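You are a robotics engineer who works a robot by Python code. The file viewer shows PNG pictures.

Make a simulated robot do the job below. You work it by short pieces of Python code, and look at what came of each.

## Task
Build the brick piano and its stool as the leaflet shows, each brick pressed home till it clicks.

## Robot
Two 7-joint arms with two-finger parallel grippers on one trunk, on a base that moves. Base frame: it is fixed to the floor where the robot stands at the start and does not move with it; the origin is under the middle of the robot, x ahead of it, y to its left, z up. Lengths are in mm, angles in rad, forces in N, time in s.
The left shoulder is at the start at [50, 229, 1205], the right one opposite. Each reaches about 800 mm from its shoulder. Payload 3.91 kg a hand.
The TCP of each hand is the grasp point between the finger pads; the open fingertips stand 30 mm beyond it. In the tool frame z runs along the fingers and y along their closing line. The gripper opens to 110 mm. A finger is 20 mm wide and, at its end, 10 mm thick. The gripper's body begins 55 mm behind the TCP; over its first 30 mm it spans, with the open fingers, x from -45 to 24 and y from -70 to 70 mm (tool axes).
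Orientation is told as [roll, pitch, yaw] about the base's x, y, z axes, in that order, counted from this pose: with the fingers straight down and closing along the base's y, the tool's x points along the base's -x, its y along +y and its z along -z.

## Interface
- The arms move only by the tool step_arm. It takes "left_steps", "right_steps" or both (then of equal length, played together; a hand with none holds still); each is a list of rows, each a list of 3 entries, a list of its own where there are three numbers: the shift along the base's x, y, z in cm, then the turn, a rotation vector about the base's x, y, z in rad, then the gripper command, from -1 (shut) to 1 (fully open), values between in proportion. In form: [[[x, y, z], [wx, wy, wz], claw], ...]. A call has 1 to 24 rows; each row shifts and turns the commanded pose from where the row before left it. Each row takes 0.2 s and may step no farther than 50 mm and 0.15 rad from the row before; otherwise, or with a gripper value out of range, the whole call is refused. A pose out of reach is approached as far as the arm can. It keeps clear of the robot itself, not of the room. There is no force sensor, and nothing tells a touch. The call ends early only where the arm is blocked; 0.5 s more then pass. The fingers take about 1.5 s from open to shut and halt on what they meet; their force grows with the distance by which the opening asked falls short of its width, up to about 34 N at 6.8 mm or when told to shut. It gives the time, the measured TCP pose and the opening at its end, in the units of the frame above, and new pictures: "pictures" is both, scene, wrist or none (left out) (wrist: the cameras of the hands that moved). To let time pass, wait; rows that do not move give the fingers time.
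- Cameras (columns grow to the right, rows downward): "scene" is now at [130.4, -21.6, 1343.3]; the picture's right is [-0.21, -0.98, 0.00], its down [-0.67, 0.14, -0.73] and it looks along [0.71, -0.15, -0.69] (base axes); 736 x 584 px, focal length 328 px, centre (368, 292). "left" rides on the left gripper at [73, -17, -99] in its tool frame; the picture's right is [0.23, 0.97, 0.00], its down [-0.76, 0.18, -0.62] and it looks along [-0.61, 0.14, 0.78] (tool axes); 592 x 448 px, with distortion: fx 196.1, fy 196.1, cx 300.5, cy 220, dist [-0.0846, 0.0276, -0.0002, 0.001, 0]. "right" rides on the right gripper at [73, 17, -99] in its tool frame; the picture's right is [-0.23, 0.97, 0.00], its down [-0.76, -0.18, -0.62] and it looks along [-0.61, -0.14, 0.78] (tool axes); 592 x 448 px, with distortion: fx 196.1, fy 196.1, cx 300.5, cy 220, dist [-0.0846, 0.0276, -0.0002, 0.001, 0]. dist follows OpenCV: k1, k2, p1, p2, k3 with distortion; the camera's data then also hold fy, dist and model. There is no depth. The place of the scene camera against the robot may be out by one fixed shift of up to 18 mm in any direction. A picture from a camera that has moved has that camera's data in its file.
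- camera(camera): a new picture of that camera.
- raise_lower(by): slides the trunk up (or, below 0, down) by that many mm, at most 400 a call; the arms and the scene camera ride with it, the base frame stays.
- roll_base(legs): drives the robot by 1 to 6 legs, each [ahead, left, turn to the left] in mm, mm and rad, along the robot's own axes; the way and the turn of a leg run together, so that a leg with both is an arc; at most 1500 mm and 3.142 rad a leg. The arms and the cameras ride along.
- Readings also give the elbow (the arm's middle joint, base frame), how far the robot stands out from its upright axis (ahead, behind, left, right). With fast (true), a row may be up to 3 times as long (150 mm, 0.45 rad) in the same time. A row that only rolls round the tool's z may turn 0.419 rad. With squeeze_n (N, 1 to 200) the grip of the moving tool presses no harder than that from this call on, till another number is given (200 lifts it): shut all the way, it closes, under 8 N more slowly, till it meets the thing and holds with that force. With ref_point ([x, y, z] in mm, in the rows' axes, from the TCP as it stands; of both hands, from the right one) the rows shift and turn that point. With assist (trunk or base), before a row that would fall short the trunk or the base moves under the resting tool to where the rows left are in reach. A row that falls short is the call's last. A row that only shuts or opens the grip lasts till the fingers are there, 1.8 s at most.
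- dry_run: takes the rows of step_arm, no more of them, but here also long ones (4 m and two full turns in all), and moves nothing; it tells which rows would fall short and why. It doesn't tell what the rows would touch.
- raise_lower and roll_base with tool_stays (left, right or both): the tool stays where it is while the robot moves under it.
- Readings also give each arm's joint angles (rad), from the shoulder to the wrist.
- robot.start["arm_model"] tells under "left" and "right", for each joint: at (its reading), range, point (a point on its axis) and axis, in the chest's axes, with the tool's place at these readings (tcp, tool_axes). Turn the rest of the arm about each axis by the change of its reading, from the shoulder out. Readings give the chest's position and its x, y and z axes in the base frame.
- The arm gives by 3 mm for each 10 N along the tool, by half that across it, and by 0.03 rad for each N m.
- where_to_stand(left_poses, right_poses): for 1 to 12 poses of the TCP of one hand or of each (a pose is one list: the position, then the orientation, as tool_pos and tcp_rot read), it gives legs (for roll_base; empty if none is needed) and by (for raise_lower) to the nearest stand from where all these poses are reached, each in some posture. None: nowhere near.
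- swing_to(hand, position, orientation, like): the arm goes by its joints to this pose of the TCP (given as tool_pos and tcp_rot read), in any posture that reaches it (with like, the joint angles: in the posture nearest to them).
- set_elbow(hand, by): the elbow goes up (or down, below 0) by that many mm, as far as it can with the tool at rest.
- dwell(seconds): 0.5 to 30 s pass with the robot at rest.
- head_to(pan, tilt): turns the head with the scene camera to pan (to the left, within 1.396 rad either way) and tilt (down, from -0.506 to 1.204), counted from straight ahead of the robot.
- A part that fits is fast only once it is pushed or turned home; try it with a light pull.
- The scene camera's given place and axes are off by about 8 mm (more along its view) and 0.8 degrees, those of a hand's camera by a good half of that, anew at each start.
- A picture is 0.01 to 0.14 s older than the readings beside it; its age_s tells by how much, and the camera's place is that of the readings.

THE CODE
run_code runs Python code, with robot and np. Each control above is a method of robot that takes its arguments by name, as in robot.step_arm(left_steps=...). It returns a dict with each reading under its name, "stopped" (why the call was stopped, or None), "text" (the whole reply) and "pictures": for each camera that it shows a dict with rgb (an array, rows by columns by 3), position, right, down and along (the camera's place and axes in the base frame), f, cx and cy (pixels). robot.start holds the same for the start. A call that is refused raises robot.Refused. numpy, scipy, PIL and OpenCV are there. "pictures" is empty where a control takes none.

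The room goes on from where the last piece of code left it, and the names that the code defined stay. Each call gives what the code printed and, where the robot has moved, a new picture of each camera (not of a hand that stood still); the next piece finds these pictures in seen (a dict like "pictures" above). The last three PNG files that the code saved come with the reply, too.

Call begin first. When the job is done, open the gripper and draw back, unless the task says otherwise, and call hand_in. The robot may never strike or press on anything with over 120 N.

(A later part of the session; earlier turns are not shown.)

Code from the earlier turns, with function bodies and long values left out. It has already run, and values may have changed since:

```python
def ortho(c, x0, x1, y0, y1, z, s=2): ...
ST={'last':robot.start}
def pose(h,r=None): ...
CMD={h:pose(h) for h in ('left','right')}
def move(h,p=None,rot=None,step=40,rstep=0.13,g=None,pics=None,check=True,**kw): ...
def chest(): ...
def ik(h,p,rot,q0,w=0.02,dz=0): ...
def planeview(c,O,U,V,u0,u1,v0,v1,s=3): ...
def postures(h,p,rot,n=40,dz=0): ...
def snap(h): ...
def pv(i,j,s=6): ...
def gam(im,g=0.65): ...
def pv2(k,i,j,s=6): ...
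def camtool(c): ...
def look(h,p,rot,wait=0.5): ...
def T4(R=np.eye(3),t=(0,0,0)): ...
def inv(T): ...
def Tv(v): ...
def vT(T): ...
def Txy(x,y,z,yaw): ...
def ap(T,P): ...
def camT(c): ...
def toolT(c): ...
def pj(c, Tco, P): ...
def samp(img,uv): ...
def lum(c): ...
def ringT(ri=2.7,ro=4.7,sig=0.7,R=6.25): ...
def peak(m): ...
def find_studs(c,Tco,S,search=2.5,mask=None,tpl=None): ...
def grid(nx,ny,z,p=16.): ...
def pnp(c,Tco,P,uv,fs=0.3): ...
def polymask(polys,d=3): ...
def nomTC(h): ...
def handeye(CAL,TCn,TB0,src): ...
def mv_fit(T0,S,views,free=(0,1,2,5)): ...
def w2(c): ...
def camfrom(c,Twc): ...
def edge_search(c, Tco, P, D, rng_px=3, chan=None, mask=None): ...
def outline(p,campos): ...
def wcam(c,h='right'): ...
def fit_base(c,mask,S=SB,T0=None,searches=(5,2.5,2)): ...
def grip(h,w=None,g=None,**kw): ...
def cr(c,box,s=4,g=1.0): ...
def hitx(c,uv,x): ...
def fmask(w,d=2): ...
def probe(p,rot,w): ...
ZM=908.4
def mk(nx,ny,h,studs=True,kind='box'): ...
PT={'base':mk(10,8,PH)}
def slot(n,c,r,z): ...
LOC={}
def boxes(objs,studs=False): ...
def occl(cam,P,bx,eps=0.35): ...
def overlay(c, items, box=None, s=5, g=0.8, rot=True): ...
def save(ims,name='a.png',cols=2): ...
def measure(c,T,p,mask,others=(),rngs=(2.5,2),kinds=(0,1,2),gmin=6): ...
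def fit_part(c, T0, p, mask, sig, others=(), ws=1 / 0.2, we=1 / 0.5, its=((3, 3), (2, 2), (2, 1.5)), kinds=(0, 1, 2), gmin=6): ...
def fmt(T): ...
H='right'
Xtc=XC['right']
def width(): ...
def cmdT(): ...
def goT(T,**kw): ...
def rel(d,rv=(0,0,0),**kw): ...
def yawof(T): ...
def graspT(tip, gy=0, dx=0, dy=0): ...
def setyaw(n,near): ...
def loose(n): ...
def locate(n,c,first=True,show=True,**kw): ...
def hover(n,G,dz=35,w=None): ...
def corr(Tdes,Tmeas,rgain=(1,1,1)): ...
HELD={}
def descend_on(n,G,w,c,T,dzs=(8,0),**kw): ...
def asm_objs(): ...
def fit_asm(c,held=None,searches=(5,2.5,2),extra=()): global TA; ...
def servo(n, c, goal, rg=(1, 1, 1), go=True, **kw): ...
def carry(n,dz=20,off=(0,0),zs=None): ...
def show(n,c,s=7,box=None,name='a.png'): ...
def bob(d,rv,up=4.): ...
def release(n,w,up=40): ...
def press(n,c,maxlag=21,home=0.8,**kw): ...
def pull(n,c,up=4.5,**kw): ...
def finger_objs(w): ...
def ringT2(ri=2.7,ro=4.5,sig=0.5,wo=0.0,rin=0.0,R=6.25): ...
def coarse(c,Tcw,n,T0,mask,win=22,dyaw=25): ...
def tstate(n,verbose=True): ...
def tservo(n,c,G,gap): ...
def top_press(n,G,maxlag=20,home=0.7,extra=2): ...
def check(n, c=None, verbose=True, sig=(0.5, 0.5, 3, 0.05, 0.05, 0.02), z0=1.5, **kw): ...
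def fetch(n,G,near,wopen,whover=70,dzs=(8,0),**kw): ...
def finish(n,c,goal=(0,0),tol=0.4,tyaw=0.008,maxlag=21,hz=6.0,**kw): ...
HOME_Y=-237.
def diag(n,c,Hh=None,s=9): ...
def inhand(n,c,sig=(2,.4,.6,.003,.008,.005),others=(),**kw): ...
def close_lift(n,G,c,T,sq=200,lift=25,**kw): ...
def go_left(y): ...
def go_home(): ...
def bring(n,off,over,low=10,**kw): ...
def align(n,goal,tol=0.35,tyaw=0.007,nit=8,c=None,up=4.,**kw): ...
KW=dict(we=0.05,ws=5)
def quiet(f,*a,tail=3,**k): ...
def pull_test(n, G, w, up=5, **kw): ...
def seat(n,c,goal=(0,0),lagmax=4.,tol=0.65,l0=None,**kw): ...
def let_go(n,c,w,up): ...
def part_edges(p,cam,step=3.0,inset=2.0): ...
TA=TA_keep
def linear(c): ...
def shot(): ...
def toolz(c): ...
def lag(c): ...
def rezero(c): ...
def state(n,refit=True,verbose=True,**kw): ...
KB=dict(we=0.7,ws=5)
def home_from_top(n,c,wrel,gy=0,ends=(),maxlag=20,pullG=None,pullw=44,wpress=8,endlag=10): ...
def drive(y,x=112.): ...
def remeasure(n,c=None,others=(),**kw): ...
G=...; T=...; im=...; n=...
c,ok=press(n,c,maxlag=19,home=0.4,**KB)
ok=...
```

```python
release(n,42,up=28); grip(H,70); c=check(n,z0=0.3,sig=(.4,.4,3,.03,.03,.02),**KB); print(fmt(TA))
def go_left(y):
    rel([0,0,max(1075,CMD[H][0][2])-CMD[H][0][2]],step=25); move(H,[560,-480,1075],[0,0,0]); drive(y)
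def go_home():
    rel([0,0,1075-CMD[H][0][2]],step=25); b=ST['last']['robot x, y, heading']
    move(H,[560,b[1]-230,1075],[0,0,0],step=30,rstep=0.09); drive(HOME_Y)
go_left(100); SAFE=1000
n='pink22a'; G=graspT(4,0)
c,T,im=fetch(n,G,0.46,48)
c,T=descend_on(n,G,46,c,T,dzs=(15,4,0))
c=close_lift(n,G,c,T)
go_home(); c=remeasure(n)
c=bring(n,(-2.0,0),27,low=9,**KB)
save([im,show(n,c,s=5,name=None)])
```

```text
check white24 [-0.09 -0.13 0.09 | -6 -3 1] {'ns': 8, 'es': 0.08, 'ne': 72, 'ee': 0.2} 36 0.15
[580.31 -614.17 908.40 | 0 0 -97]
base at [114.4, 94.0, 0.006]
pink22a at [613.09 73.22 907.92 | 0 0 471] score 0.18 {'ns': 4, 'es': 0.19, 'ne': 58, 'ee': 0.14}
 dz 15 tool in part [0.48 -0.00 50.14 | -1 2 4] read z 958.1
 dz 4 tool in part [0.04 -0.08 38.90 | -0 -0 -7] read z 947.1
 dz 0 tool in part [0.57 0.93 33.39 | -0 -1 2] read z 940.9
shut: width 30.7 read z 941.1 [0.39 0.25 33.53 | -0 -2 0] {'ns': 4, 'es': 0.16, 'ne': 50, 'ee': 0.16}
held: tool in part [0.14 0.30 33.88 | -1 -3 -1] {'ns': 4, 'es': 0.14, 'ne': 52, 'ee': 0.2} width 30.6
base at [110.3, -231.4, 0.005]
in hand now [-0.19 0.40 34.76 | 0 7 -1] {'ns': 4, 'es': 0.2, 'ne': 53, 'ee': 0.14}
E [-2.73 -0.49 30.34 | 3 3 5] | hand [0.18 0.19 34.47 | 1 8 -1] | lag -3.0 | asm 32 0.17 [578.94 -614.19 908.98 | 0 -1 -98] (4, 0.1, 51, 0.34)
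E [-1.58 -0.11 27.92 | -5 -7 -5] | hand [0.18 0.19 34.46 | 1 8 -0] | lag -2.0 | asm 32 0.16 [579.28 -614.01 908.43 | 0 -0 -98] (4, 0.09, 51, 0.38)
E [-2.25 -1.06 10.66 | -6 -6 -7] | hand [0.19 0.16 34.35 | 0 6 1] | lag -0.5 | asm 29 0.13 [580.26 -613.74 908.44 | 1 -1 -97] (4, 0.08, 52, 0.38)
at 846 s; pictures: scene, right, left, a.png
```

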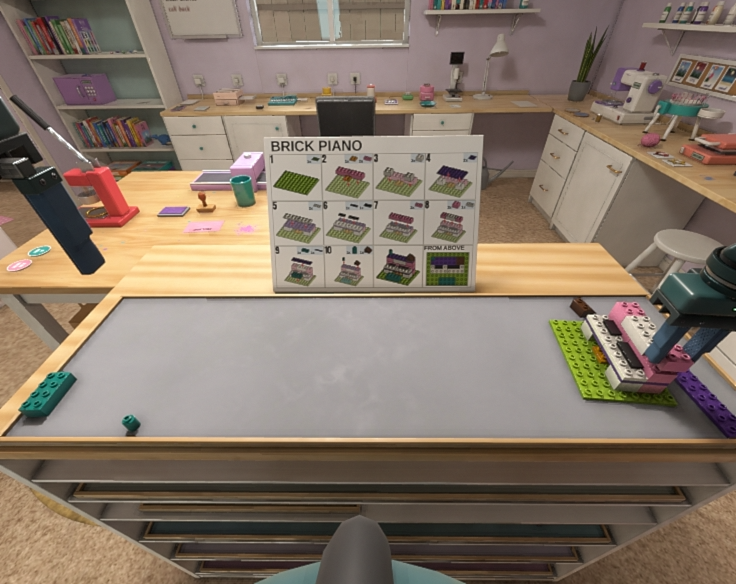

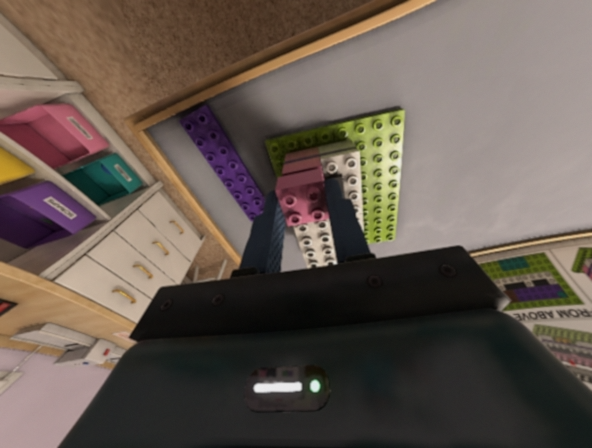

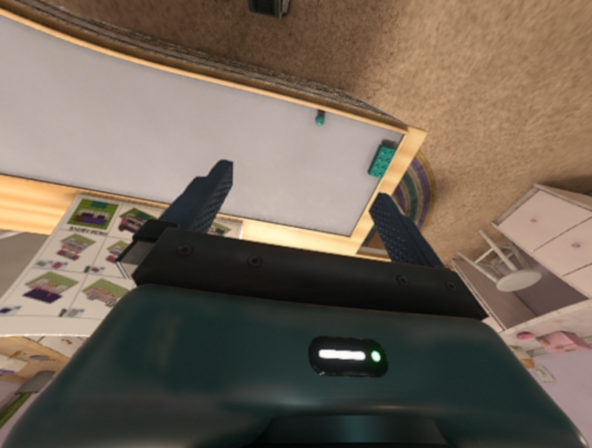

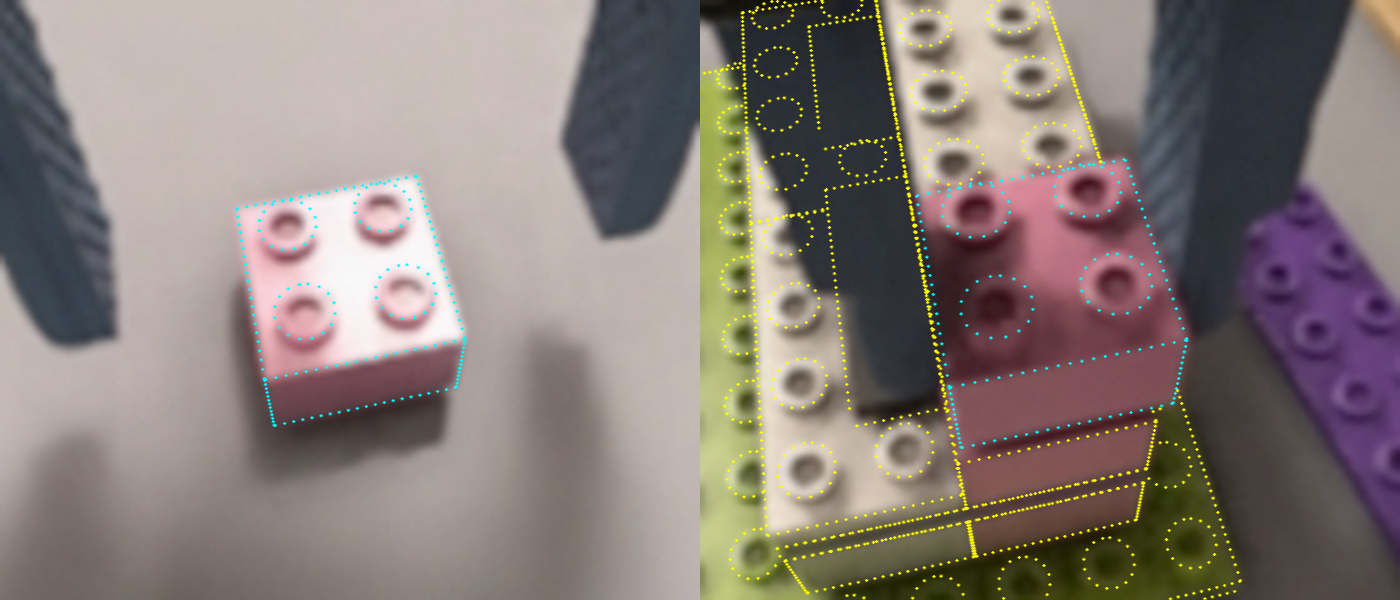

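```python
c,ok=align(n,(0,-0.15,6.0),tol=0.55,tyaw=0.012,c=c,nit=5,up=2.5,**KB); print(ok); rezero(c)
c=seat(n,c,(0.2,-0.15),lagmax=3.5,**KB)
c,ok=press(n,c,maxlag=14,home=0.4,**KB); print('home',ok)
if ok: ok=pull(n,c,**KB)
print(ok)
if ok:
    release(n,42,up=28); grip(H,70); c=check(n,z0=0.3,sig=(.4,.4,3,.03,.03,.02),**KB)
show(n,c,s=7)
```

```text
E [0.98 0.64 5.44 | -5 -6 -5] | hand [0.20 0.18 34.43 | 1 7 -1] | lag 0.5 | asm 34 0.12 [580.72 -614.41 908.93 | 2 -0 -98] (4, 0.1, 53, 0.34)
E [0.14 0.59 5.79 | -5 -6 -5] | hand [0.20 0.17 34.43 | 1 7 -1] | lag 0.3 | asm 34 0.13 [579.83 -614.97 908.97 | 1 -1 -97] (4, 0.1, 54, 0.32)
E [0.65 -0.43 6.57 | -5 -6 -5] | hand [0.24 0.17 34.37 | 1 7 -0] | lag 0.8 | asm 30 0.12 [580.64 -614.39 908.56 | 2 -0 -98] (4, 0.1, 54, 0.4)
E [0.47 -0.55 6.45 | -5 -5 -6] | hand [0.30 0.14 34.29 | 1 6 0] | lag 1.2 | asm 31 0.14 [580.11 -614.25 908.52 | 1 -1 -98] (4, 0.09, 54, 0.39)
True
E [0.51 -0.62 5.11 | -5 -5 -6] | hand [0.23 0.17 34.38 | 1 7 -0] | lag 1.0 | asm 30 0.14 [579.41 -614.31 907.80 | 3 0 -98] (4, 0.09, 54, 0.37)
E [0.51 -0.51 3.74 | -5 -7 -5] | hand [0.22 0.17 34.41 | 1 8 -0] | lag 1.0 | asm 29 0.16 [579.90 -614.58 908.23 | 1 1 -97] (4, 0.1, 55, 0.37)
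E [0.86 -0.12 2.69 | -5 -9 -6] | hand [0.20 0.18 34.44 | 1 8 -0] | lag 1.3 | asm 29 0.13 [579.52 -614.58 908.53 | 1 1 -96] (4, 0.1, 54, 0.31)
E [0.89 -0.11 2.65 | -5 -8 -5] | hand [0.22 0.17 34.41 | 1 8 -0] | lag 1.5 | asm 29 0.12 [579.49 -614.67 908.57 | 1 1 -96] (4, 0.1, 54, 0.32)
E [0.92 -0.13 2.41 | -5 -10 -2] | hand [0.20 0.18 34.44 | 1 9 -0] | lag 1.6 | asm 30 0.12 [579.05 -614.64 908.75 | 2 -1 -100] (4, 0.11, 50, 0.33)
E [0.92 -0.16 2.37 | -5 -10 -1] | hand [0.19 0.19 34.45 | 1 8 -1] | lag 1.9 | asm 30 0.13 [579.03 -614.65 908.75 | 2 -1 -100] (4, 0.1, 52, 0.33)
E [0.93 -0.15 2.22 | -5 -11 0] | hand [0.17 0.19 34.48 | 1 8 -0] | lag 3.1 | asm 30 0.12 [577.44 -614.46 908.81 | 0 -1 -103] (4, 0.1, 51, 0.36)
E [0.94 -0.12 2.12 | -5 -9 -1] | hand [0.13 0.18 34.45 | 1 7 1] | lag 4.2 | asm 30 0.13 [577.42 -614.49 908.77 | 1 -1 -103] (4, 0.08, 51, 0.34)
E [0.80 -0.07 1.84 | -6 -10 -2] | hand [0.18 0.16 34.38 | 1 6 1] | lag 6.9 | asm 29 0.1 [577.13 -614.62 908.63 | 1 -1 -102] (4, 0.08, 51, 0.43)
E [1.02 -0.16 -1.09 | -5 -13 -1] | hand [0.00 0.24 34.61 | 0 6 0] | lag 7.2 | asm 30 0.15 [577.02 -614.48 908.73 | 1 1 -102] (4, 0.11, 42, 0.4)
E [0.93 -0.14 -1.02 | -4 -11 -2] | hand [0.06 0.23 34.53 | 1 6 0] | lag 9.2 | asm 30 0.15 [577.10 -614.53 908.65 | 1 0 -102] (4, 0.1, 40, 0.36)
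E [0.92 -0.20 -1.03 | -3 -7 -2] | hand [0.04 0.25 34.55 | 0 6 1] | lag 2.0 | asm 30 0.13 [576.77 -614.43 908.83 | 2 1 -103] (4, 0.1, 41, 0.43)
home True
E [1.01 -0.16 -0.91 | -1 -9 -1] | hand [0.00 0.26 34.59 | 0 6 0] | lag -2.3 | asm 30 0.15 [577.62 -614.71 909.79 | -1 8 -101] (4, 0.11, 39, 0.33)
pull: hand rose 1.6, part against the model 0.13
True
check pink22a [-0.01 0.00 0.15 | -1 8 -4] {'ns': 4, 'es': 0.07, 'ne': 51, 'ee': 0.37} 30 0.11
at 861 s; pictures: scene, right, a.png
```

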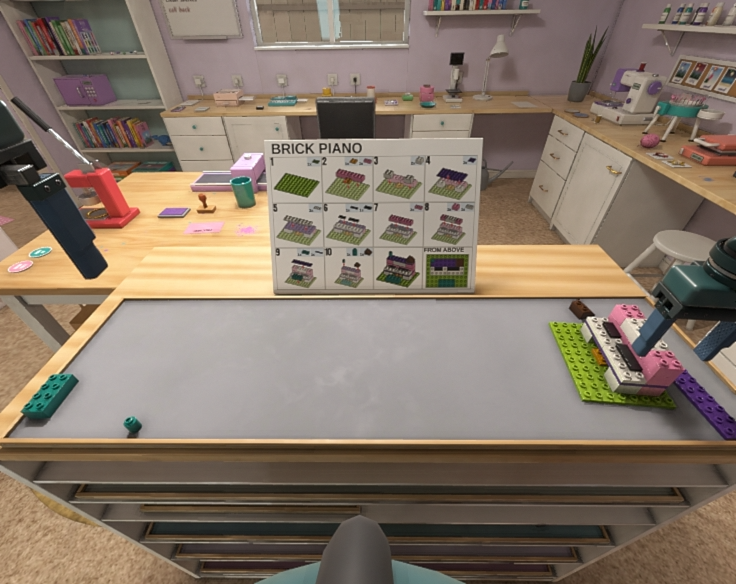

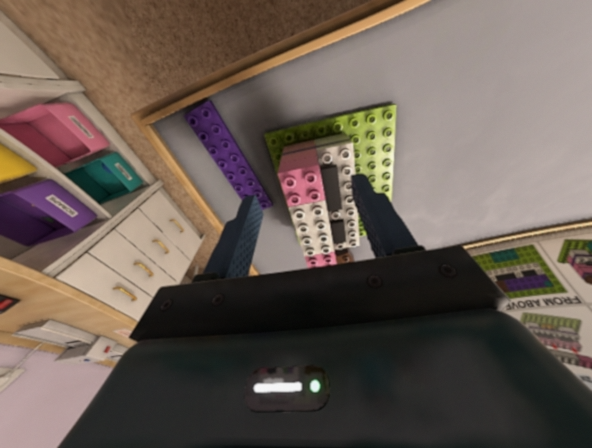

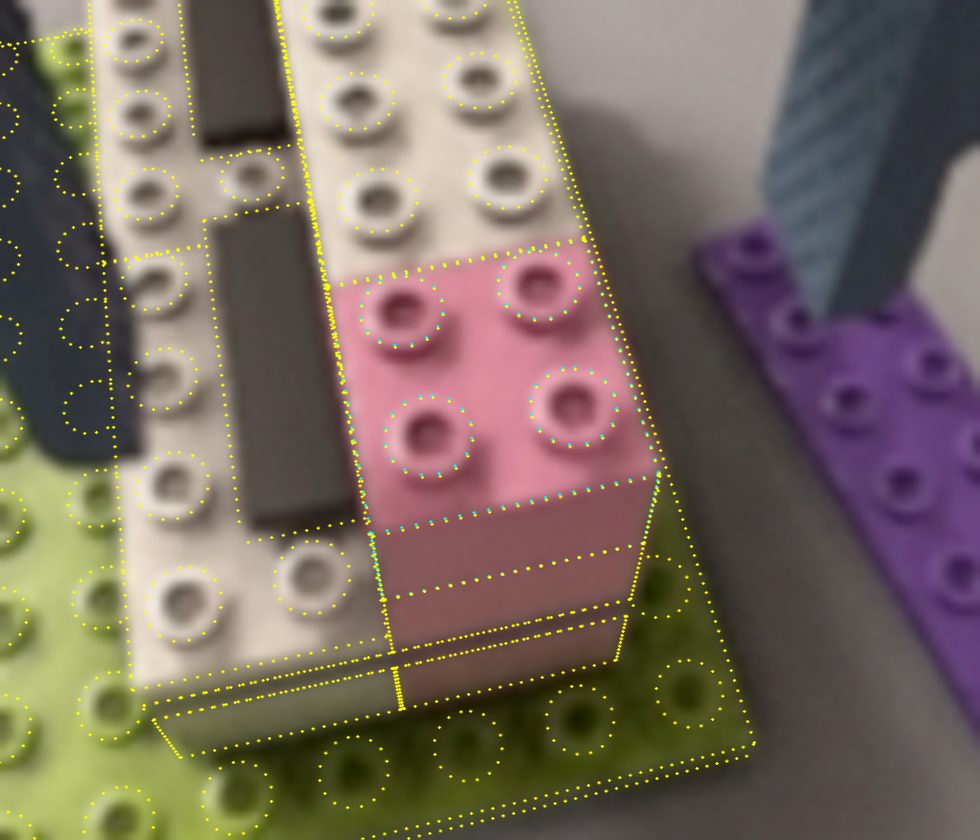

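```python
go_left(230); SAFE=1000
n='teal24'; G=graspT(7,-np.pi/2)
c,T,im=fetch(n,G,np.pi,80,whover=96)
cc=camfrom(c,inv(c['Tcw']))
save([im,ortho(cc,440,580,170,310,ZM,4.5)])
```

```text
base at [114.0, 240.7, -0.002]
teal24 at [512.87 251.64 907.51 | -2 3 -3126] score 0.25 {'ns': 8, 'es': 0.27, 'ne': 92, 'ee': 0.23}
at 872 s; pictures: scene, right, left, a.png
```

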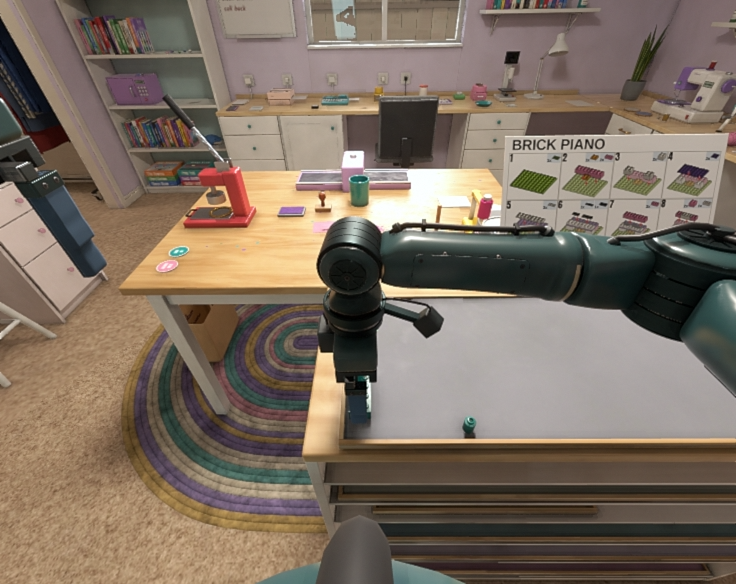

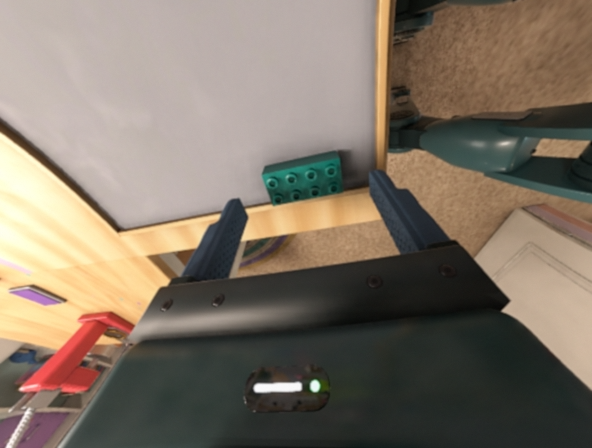

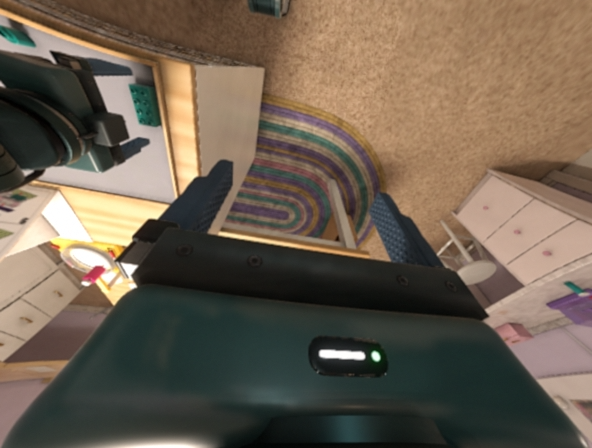

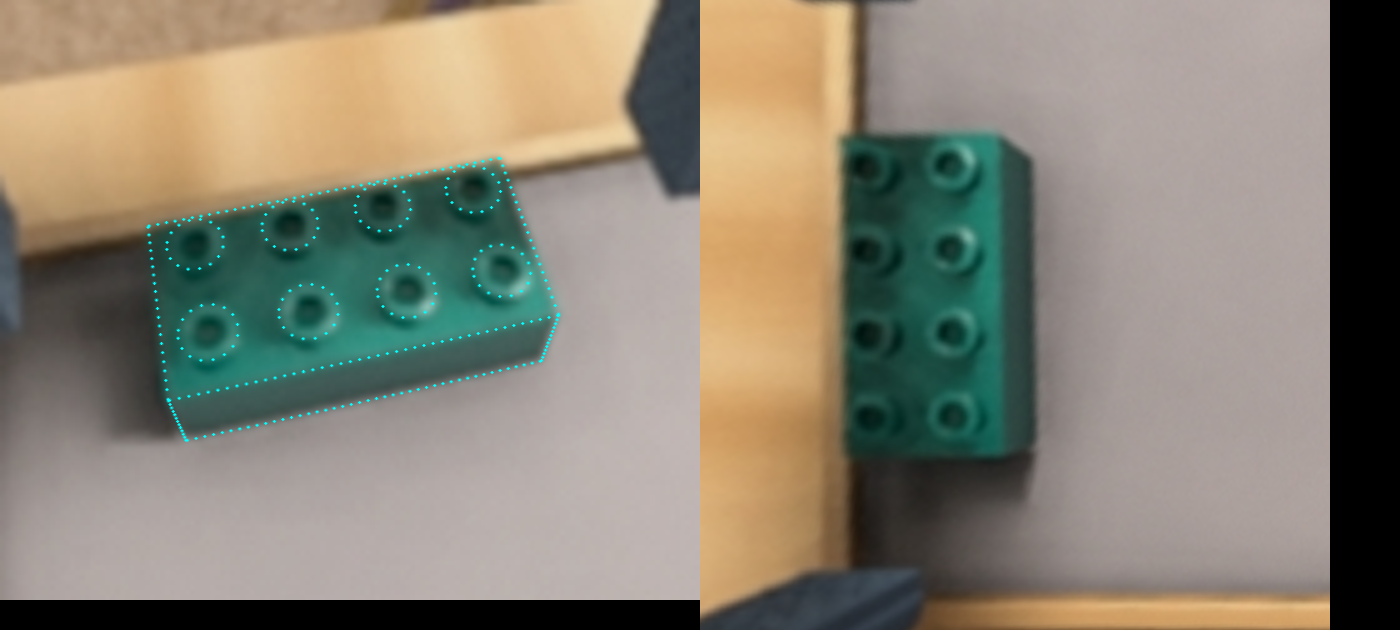

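```python
c,T=descend_on(n,G,78,c,T,dzs=(15,4,0))
c=close_lift(n,G,c,T); H0=HELD[n].copy()
go_home(); c=remeasure(n)
c=bring(n,(0,0),12,low=12,**KB)
show(n,c,s=7)
```

```text
dz 15 tool in part [-0.65 0.07 52.58 | -5 4 -1564] read z 960.6
 dz 4 tool in part [-0.59 0.16 39.25 | 8 5 -1574] read z 946.8
 dz 0 tool in part [1.04 0.41 37.96 | -4 6 -1576] read z 945.9
shut: width 62.4 read z 945.5 [0.32 -0.59 37.96 | 6 9 -1573] {'ns': 8, 'es': 0.27, 'ne': 76, 'ee': 0.17}
held: tool in part [0.32 -0.33 38.19 | -1 3 -1571] {'ns': 8, 'es': 0.32, 'ne': 78, 'ee': 0.24} width 62.4
base at [111.6, -230.5, -0.014]
in hand now [0.37 0.06 38.63 | -0 3 -1570] {'ns': 8, 'es': 0.13, 'ne': 72, 'ee': 0.11}
!! weak assembly fit {'n': 11, 'e': 0.15, 'W': '[577.86 -615.86 908.57 | 0 -0 -103]'}
E [2.64 1.99 16.65 | -3 3 3] | hand [0.09 -0.47 38.23 | 2 5 -1569] | lag -1.7 | asm 11 0.15 [577.86 -615.86 908.57 | 0 -0 -103] (8, 0.11, 77, 0.41)
E [-0.73 -0.93 12.53 | -1 3 2] | hand [0.12 -0.42 38.32 | 2 4 -1569] | lag -1.1 | asm 12 0.1 [576.94 -616.28 907.65 | -0 -0 -102] (8, 0.11, 77, 0.39)
at 894 s; pictures: scene, right, left, a.png
```

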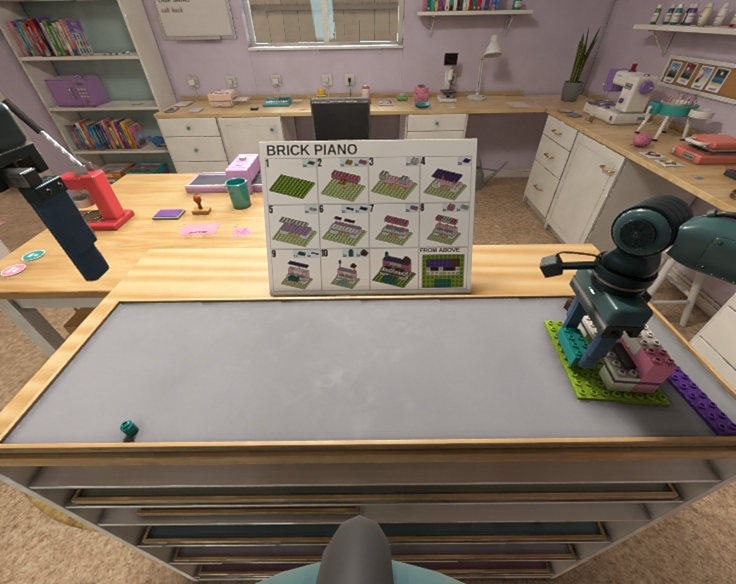

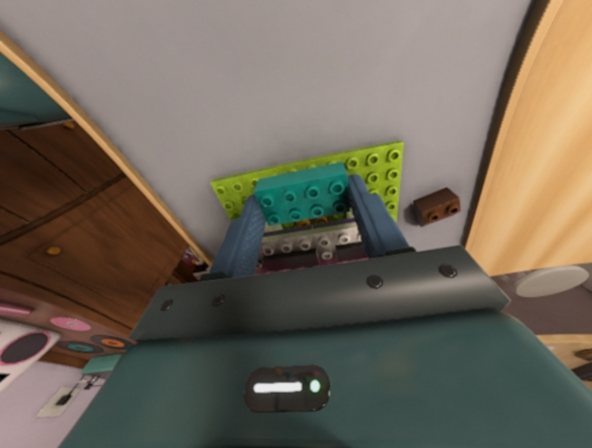

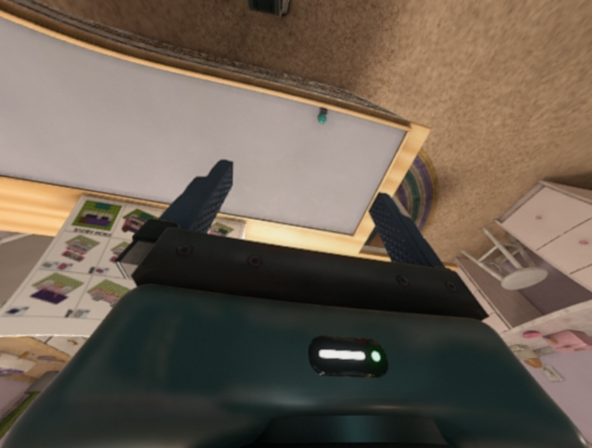

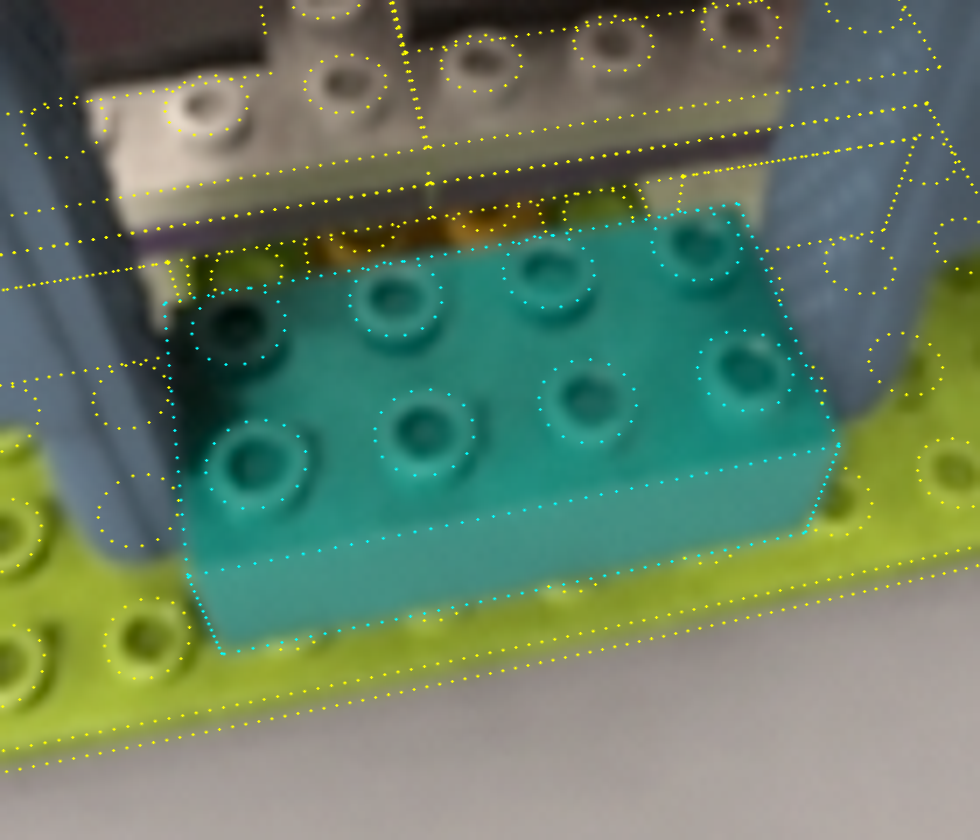

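```python
c,ok=align(n,(0,0,6.0),tol=0.55,c=c,nit=5,**KB); print(ok); rezero(c)
c=seat(n,c,(0,0),lagmax=3.5,**KB)
c,ok=press(n,c,maxlag=19,home=0.6,**KB); print('home',ok)
if ok: ok=pull(n,c,up=5.5,**KB)
print(ok)
show(n,c,s=7)
```

```text
!! weak assembly fit {'n': 11, 'e': 0.13, 'W': '[577.72 -616.18 909.00 | -0 -0 -101]'}
E [-1.01 -0.13 6.46 | -2 3 2] | hand [0.10 -0.44 38.26 | 2 5 -1569] | lag 1.4 | asm 11 0.13 [577.72 -616.18 909.00 | -0 -0 -101] (8, 0.14, 75, 0.3)
!! weak assembly fit {'n': 11, 'e': 0.16, 'W': '[578.76 -615.29 908.59 | 0 1 -101]'}
E [0.55 -0.67 5.76 | -2 3 1] | hand [0.12 -0.43 38.25 | 2 4 -1569] | lag 1.2 | asm 11 0.16 [578.76 -615.29 908.59 | 0 1 -101] (8, 0.14, 76, 0.42)
!! weak assembly fit {'n': 11, 'e': 0.11, 'W': '[577.76 -615.59 908.48 | -0 -1 -102]'}
E [-0.16 0.36 6.87 | -1 4 2] | hand [0.11 -0.43 38.26 | 2 4 -1569] | lag 2.0 | asm 11 0.11 [577.76 -615.59 908.48 | -0 -1 -102] (8, 0.13, 76, 0.35)
True
!! weak assembly fit {'n': 11, 'e': 0.14, 'W': '[577.08 -615.21 908.11 | 0 0 -102]'}
E [-0.91 0.86 4.51 | -3 3 2] | hand [0.11 -0.44 38.27 | 3 5 -1568] | lag -0.1 | asm 11 0.14 [577.08 -615.21 908.11 | 0 0 -102] (8, 0.14, 76, 0.39)
!! weak assembly fit {'n': 11, 'e': 0.06, 'W': '[577.86 -615.44 908.33 | 0 -1 -102]'}
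E [0.10 -0.34 4.38 | 0 4 2] | hand [0.11 -0.44 38.24 | 1 4 -1569] | lag 0.1 | asm 11 0.06 [577.86 -615.44 908.33 | 0 -1 -102] (8, 0.13, 76, 0.33)
!! weak assembly fit {'n': 11, 'e': 0.09, 'W': '[577.03 -615.40 907.42 | -0 -1 -101]'}
E [0.20 -0.16 3.59 | -1 3 2] | hand [0.10 -0.47 38.20 | 2 4 -1568] | lag 0.6 | asm 11 0.09 [577.03 -615.40 907.42 | -0 -1 -101] (8, 0.13, 77, 0.37)
!! weak assembly fit {'n': 11, 'e': 0.11, 'W': '[577.02 -615.35 907.37 | -0 -1 -101]'}
E [0.18 -0.18 3.54 | -1 3 2] | hand [0.11 -0.44 38.27 | 2 4 -1569] | lag 1.9 | asm 11 0.11 [577.02 -615.35 907.37 | -0 -1 -101] (8, 0.13, 75, 0.34)
!! weak assembly fit {'n': 11, 'e': 0.14, 'W': '[577.03 -615.41 907.33 | -0 -1 -101]'}
E [0.17 -0.12 3.58 | -1 1 1] | hand [0.11 -0.44 38.24 | 1 4 -1568] | lag 3.2 | asm 11 0.14 [577.03 -615.41 907.33 | -0 -1 -101] (8, 0.13, 77, 0.41)
!! weak assembly fit {'n': 11, 'e': 0.15, 'W': '[577.09 -615.43 907.32 | -0 -1 -101]'}
E [0.17 -0.13 3.59 | -3 1 1] | hand [0.11 -0.46 38.21 | 2 4 -1568] | lag 4.5 | asm 11 0.15 [577.09 -615.43 907.32 | -0 -1 -101] (8, 0.13, 76, 0.3)
!! weak assembly fit {'n': 10, 'e': 0.1, 'W': '[577.62 -615.60 908.23 | 1 -0 -102]'}
E [-0.21 -0.81 2.32 | -7 1 -2] | hand [0.13 -0.43 38.27 | 2 5 -1568] | lag 6.3 | asm 10 0.1 [577.62 -615.60 908.23 | 1 -0 -102] (8, 0.13, 76, 0.33)
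!! weak assembly fit {'n': 10, 'e': 0.12, 'W': '[577.63 -615.51 908.29 | 0 -0 -102]'}
E [-0.14 -0.83 2.25 | -6 2 -2] | hand [0.12 -0.45 38.22 | 2 4 -1569] | lag 9.1 | asm 10 0.12 [577.63 -615.51 908.29 | 0 -0 -102] (8, 0.13, 77, 0.34)
!! weak assembly fit {'n': 10, 'e': 0.16, 'W': '[577.65 -615.49 908.37 | 0 0 -103]'}
E [-0.14 -0.88 2.05 | -7 -0 -2] | hand [0.13 -0.45 38.25 | 2 5 -1569] | lag 12.0 | asm 10 0.16 [577.65 -615.49 908.37 | 0 0 -103] (8, 0.13, 76, 0.3)
!! weak assembly fit {'n': 10, 'e': 0.12, 'W': '[577.71 -615.47 908.24 | 0 -0 -103]'}
E [-0.14 -0.89 1.90 | -6 -1 -2] | hand [0.14 -0.45 38.26 | 3 5 -1569] | lag 13.8 | asm 10 0.12 [577.71 -615.47 908.24 | 0 -0 -103] (8, 0.13, 77, 0.34)
E [-0.11 -0.71 -0.56 | -4 1 -3] | hand [0.08 -0.42 38.18 | 2 4 -1569] | lag 13.3 | asm 12 0.12 [577.92 -615.14 908.01 | 1 -1 -102] (8, 0.14, 55, 0.63)
!! weak assembly fit {'n': 11, 'e': 0.1, 'W': '[577.85 -615.06 908.08 | 1 -1 -103]'}
E [-0.05 -0.68 -0.51 | -4 0 -2] | hand [0.07 -0.49 38.07 | 2 4 -1570] | lag 15.2 | asm 11 0.1 [577.85 -615.06 908.08 | 1 -1 -103] (8, 0.12, 55, 0.69)
E [-0.10 -0.70 -0.54 | -6 1 -2] | hand [0.07 -0.45 38.15 | 2 4 -1570] | lag 2.0 | asm 12 0.12 [577.98 -615.09 908.05 | 1 -1 -103] (8, 0.13, 55, 0.61)
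home True
E [-0.13 -0.63 -0.45 | 0 1 -3] | hand [0.07 -0.44 38.17 | 2 4 -1569] | lag -3.3 | asm 12 0.16 [577.88 -615.90 911.56 | 2 -0 -101] (8, 0.13, 55, 0.64)
pull: hand rose 3.7, part against the model 0.09
True
at 906 s; pictures: scene, right, a.png
```

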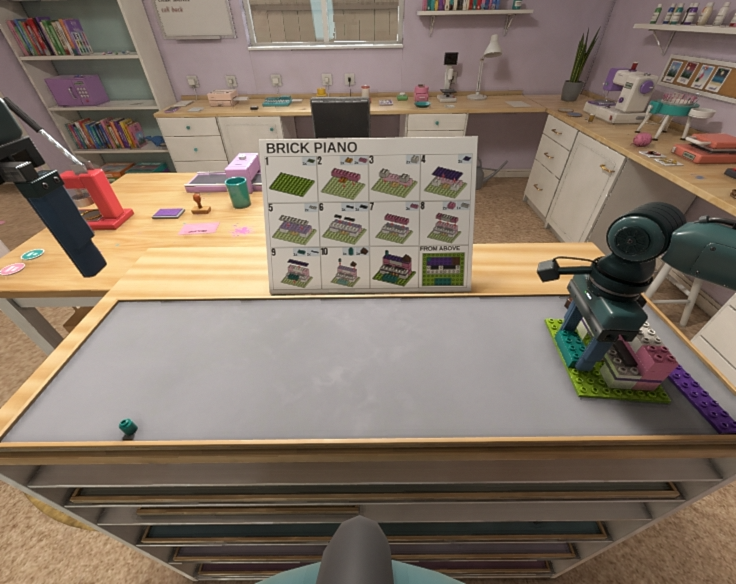

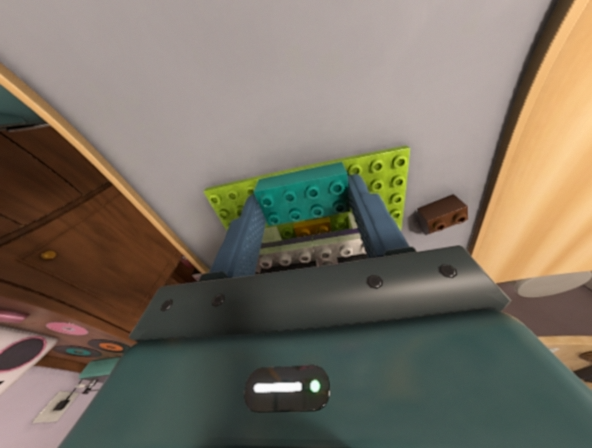

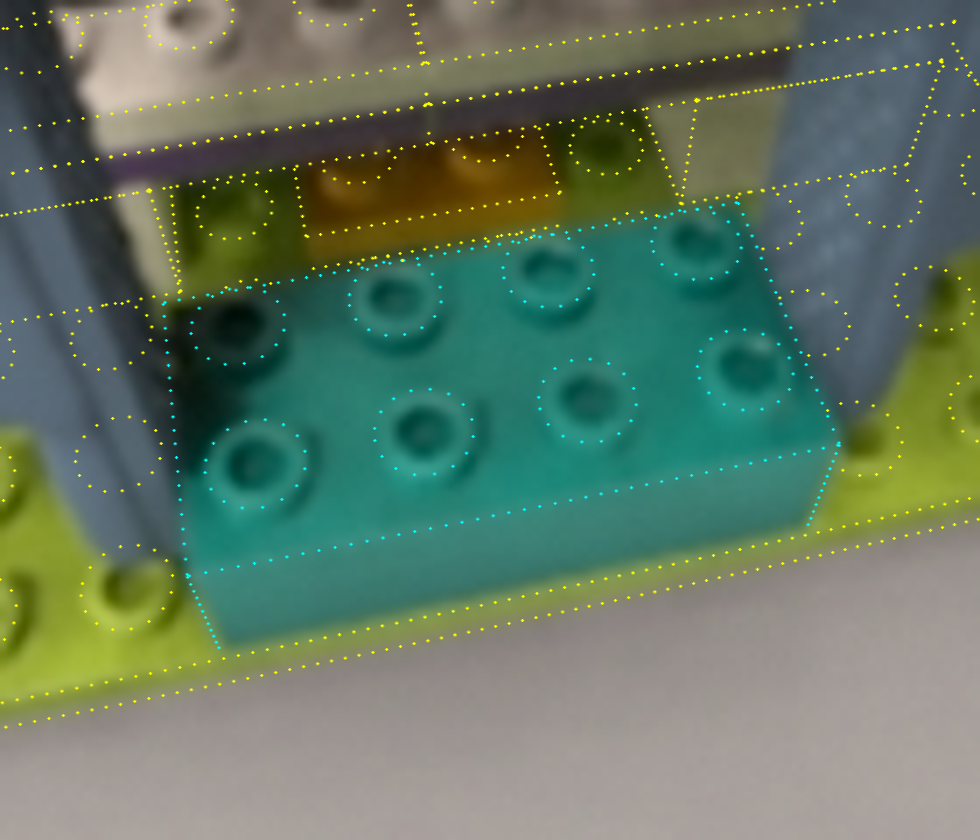

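```python
release(n,76,up=30); c=check(n,z0=0.3,sig=(.4,.4,3,.03,.03,.02),**KB)
SAFE=1060
n='purple28'; G=graspT(1.6,0)
c,T,im=fetch(n,G,0.07,46,whover=56)
save(overlay(c,[(T,PT[n],(0,255,255))],(200,60,400,260),5))
print(ap(inv(LOC[n]),ap(TA,[[-80,-64,0],[0,-64,0],[-64,-48,0],[0,-48,0]])))
```

```text
check teal24 [-0.10 -0.34 0.08 | -4 2 -1] {'ns': 8, 'es': 0.08, 'ne': 80, 'ee': 0.52} 12 0.13
purple28 at [511.73 -716.55 908.25 | -0 1 77] score 0.28 {'ns': 16, 'es': 0.12, 'ne': 75, 'ee': 0.34}
[[-15.43  46.42   0.  ]
 [ 63.3   32.26   0.  ]
 [  3.15  59.34   0.  ]
 [ 66.14  48.01   0.  ]]
at 914 s; pictures: scene, right, a.png
```

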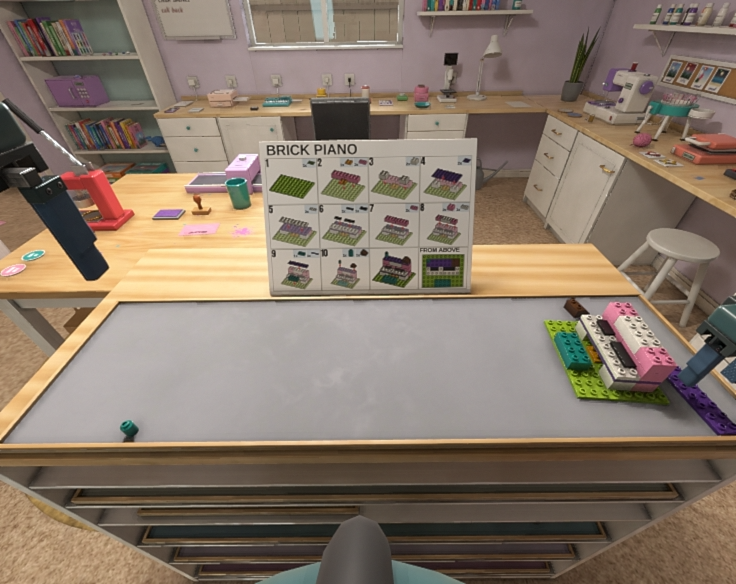

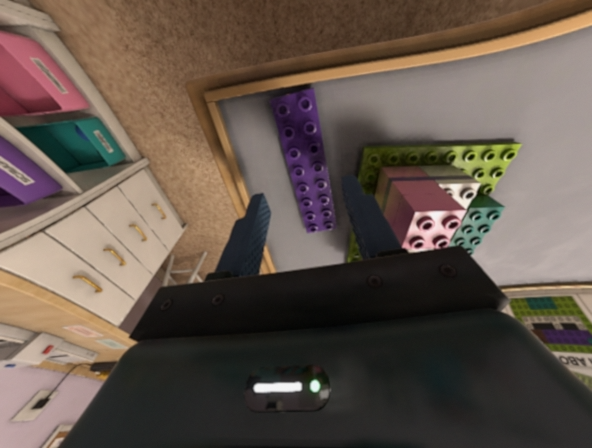

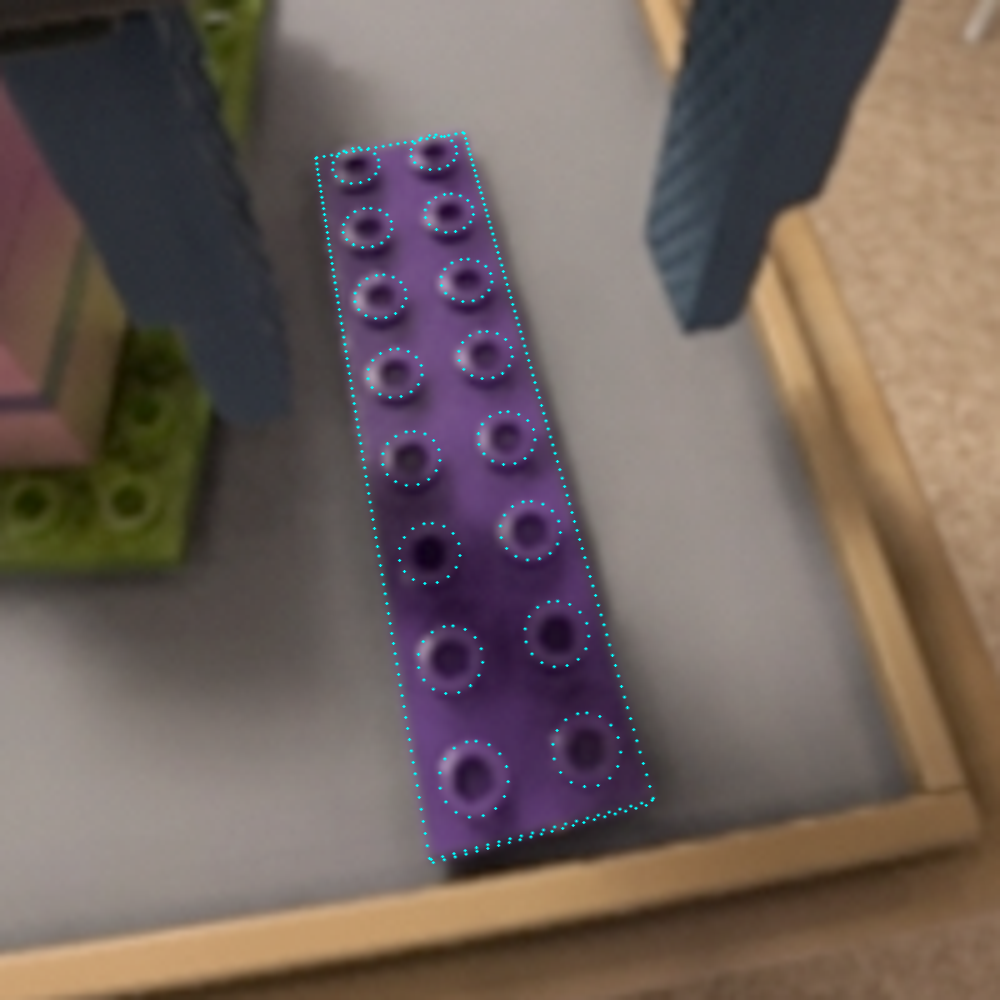

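```python
c0=shot(); save([c0['rgb']]) if 'rgb' in c0 else print(c0.keys())
```

```text
at 914 s; pictures: a.png
```

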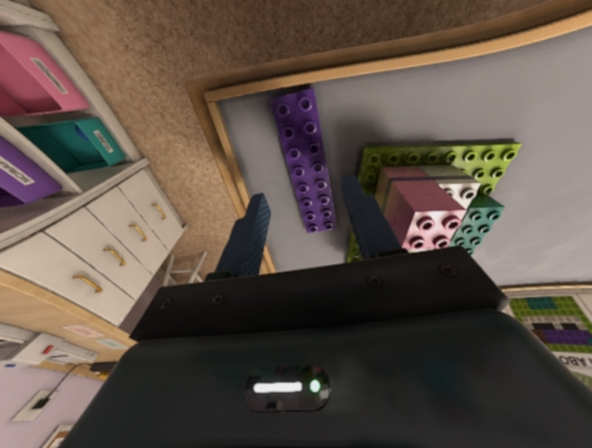

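```python
c=shot(); T=locate(n,c,False)
c,T=descend_on(n,G,44,c,T,dzs=(12,4,0))
save([overlay(c,[(T,PT[n],(0,255,255))],s=5)])
```

```text
purple28 at [511.77 -716.54 908.18 | -0 1 77] score 0.00 {'ns': 16, 'es': 0.12, 'ne': 75, 'ee': 0.33}
 dz 12 tool in part [-0.46 -0.08 43.38 | -2 0 -4] read z 951.1
 dz 4 tool in part [-1.03 0.65 35.56 | 7 0 4] read z 943.3
 dz 0 tool in part [0.72 -0.07 31.56 | 1 -0 5] read z 940.1
at 916 s; pictures: scene, right, a.png
```

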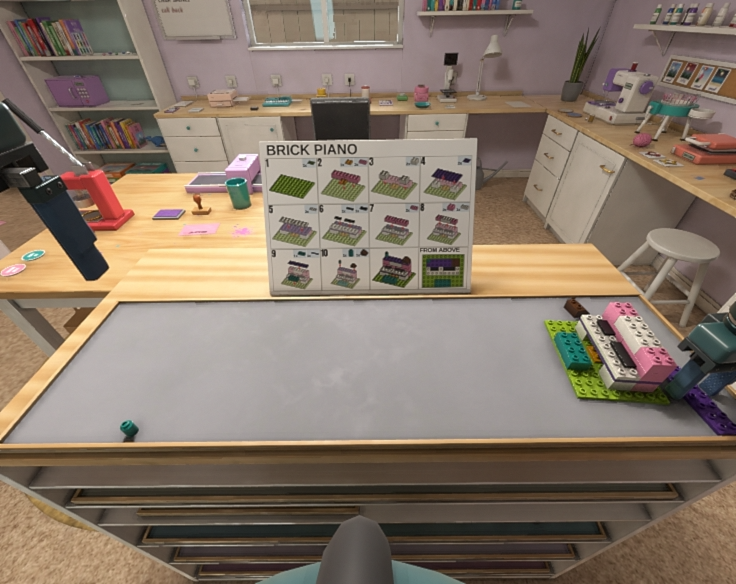

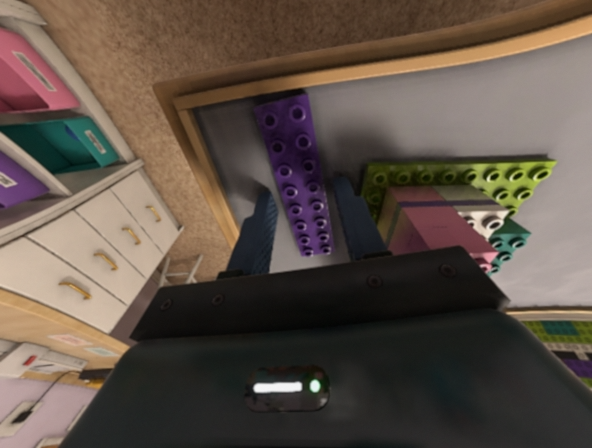

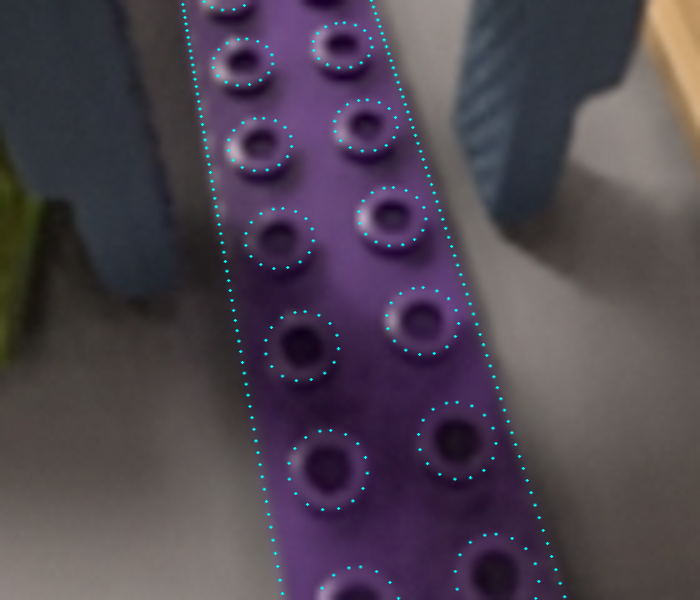

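```python
c=close_lift(n,G,c,T,lift=30,**KW)
save([overlay(c,[(inv(Xtc)@c['Hh'],PT[n],(0,255,255))],s=5)])
```

```text
shut: width 30.6 read z 940.0 [0.31 0.17 31.78 | -0 -7 2] {'ns': 16, 'es': 0.09, 'ne': 99, 'ee': 0.37}
held: tool in part [0.32 0.17 31.80 | -1 -6 2] {'ns': 16, 'es': 0.11, 'ne': 103, 'ee': 0.3} width 30.6
at 918 s; pictures: scene, right, a.png
```

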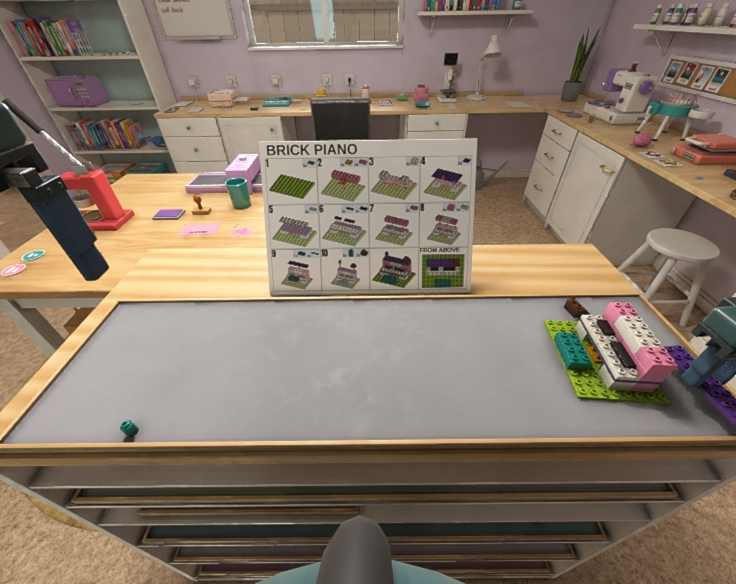

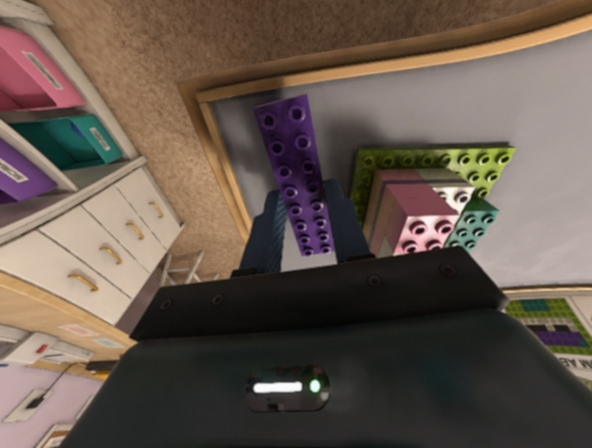

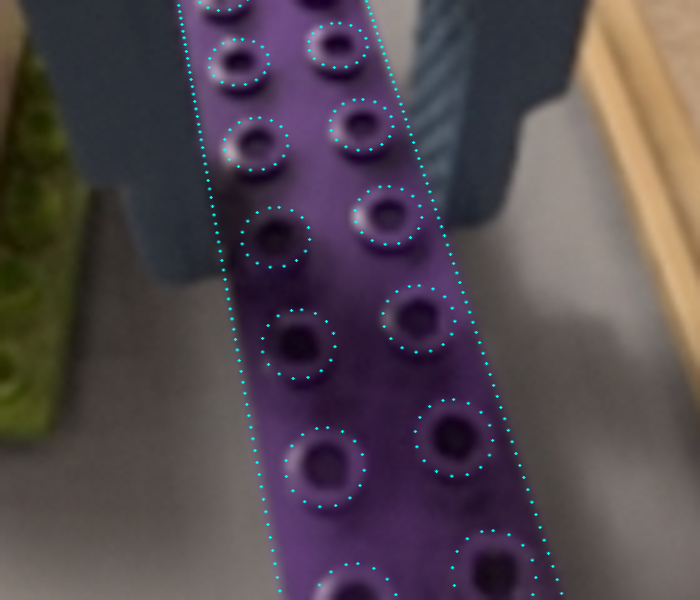

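```python
c=bring(n,(0,0),12,low=12,**KW)
show(n,c,s=4,box=(200,60,460,270))
```

```text
E [0.76 0.14 19.16 | -2 -5 5] | hand [0.24 0.13 31.95 | -1 -4 1] | lag 1.3 | asm 31 0.18 [579.98 -615.50 908.11 | 1 -1 -101] (16, 0.1, 99, 0.25)
E [0.34 0.21 12.00 | -2 3 -5] | hand [0.26 0.13 31.95 | -1 -4 1] | lag 1.3 | asm 31 0.19 [579.79 -616.25 908.83 | 1 1 -100] (16, 0.09, 97, 0.23)
at 921 s; pictures: scene, right, a.png
```

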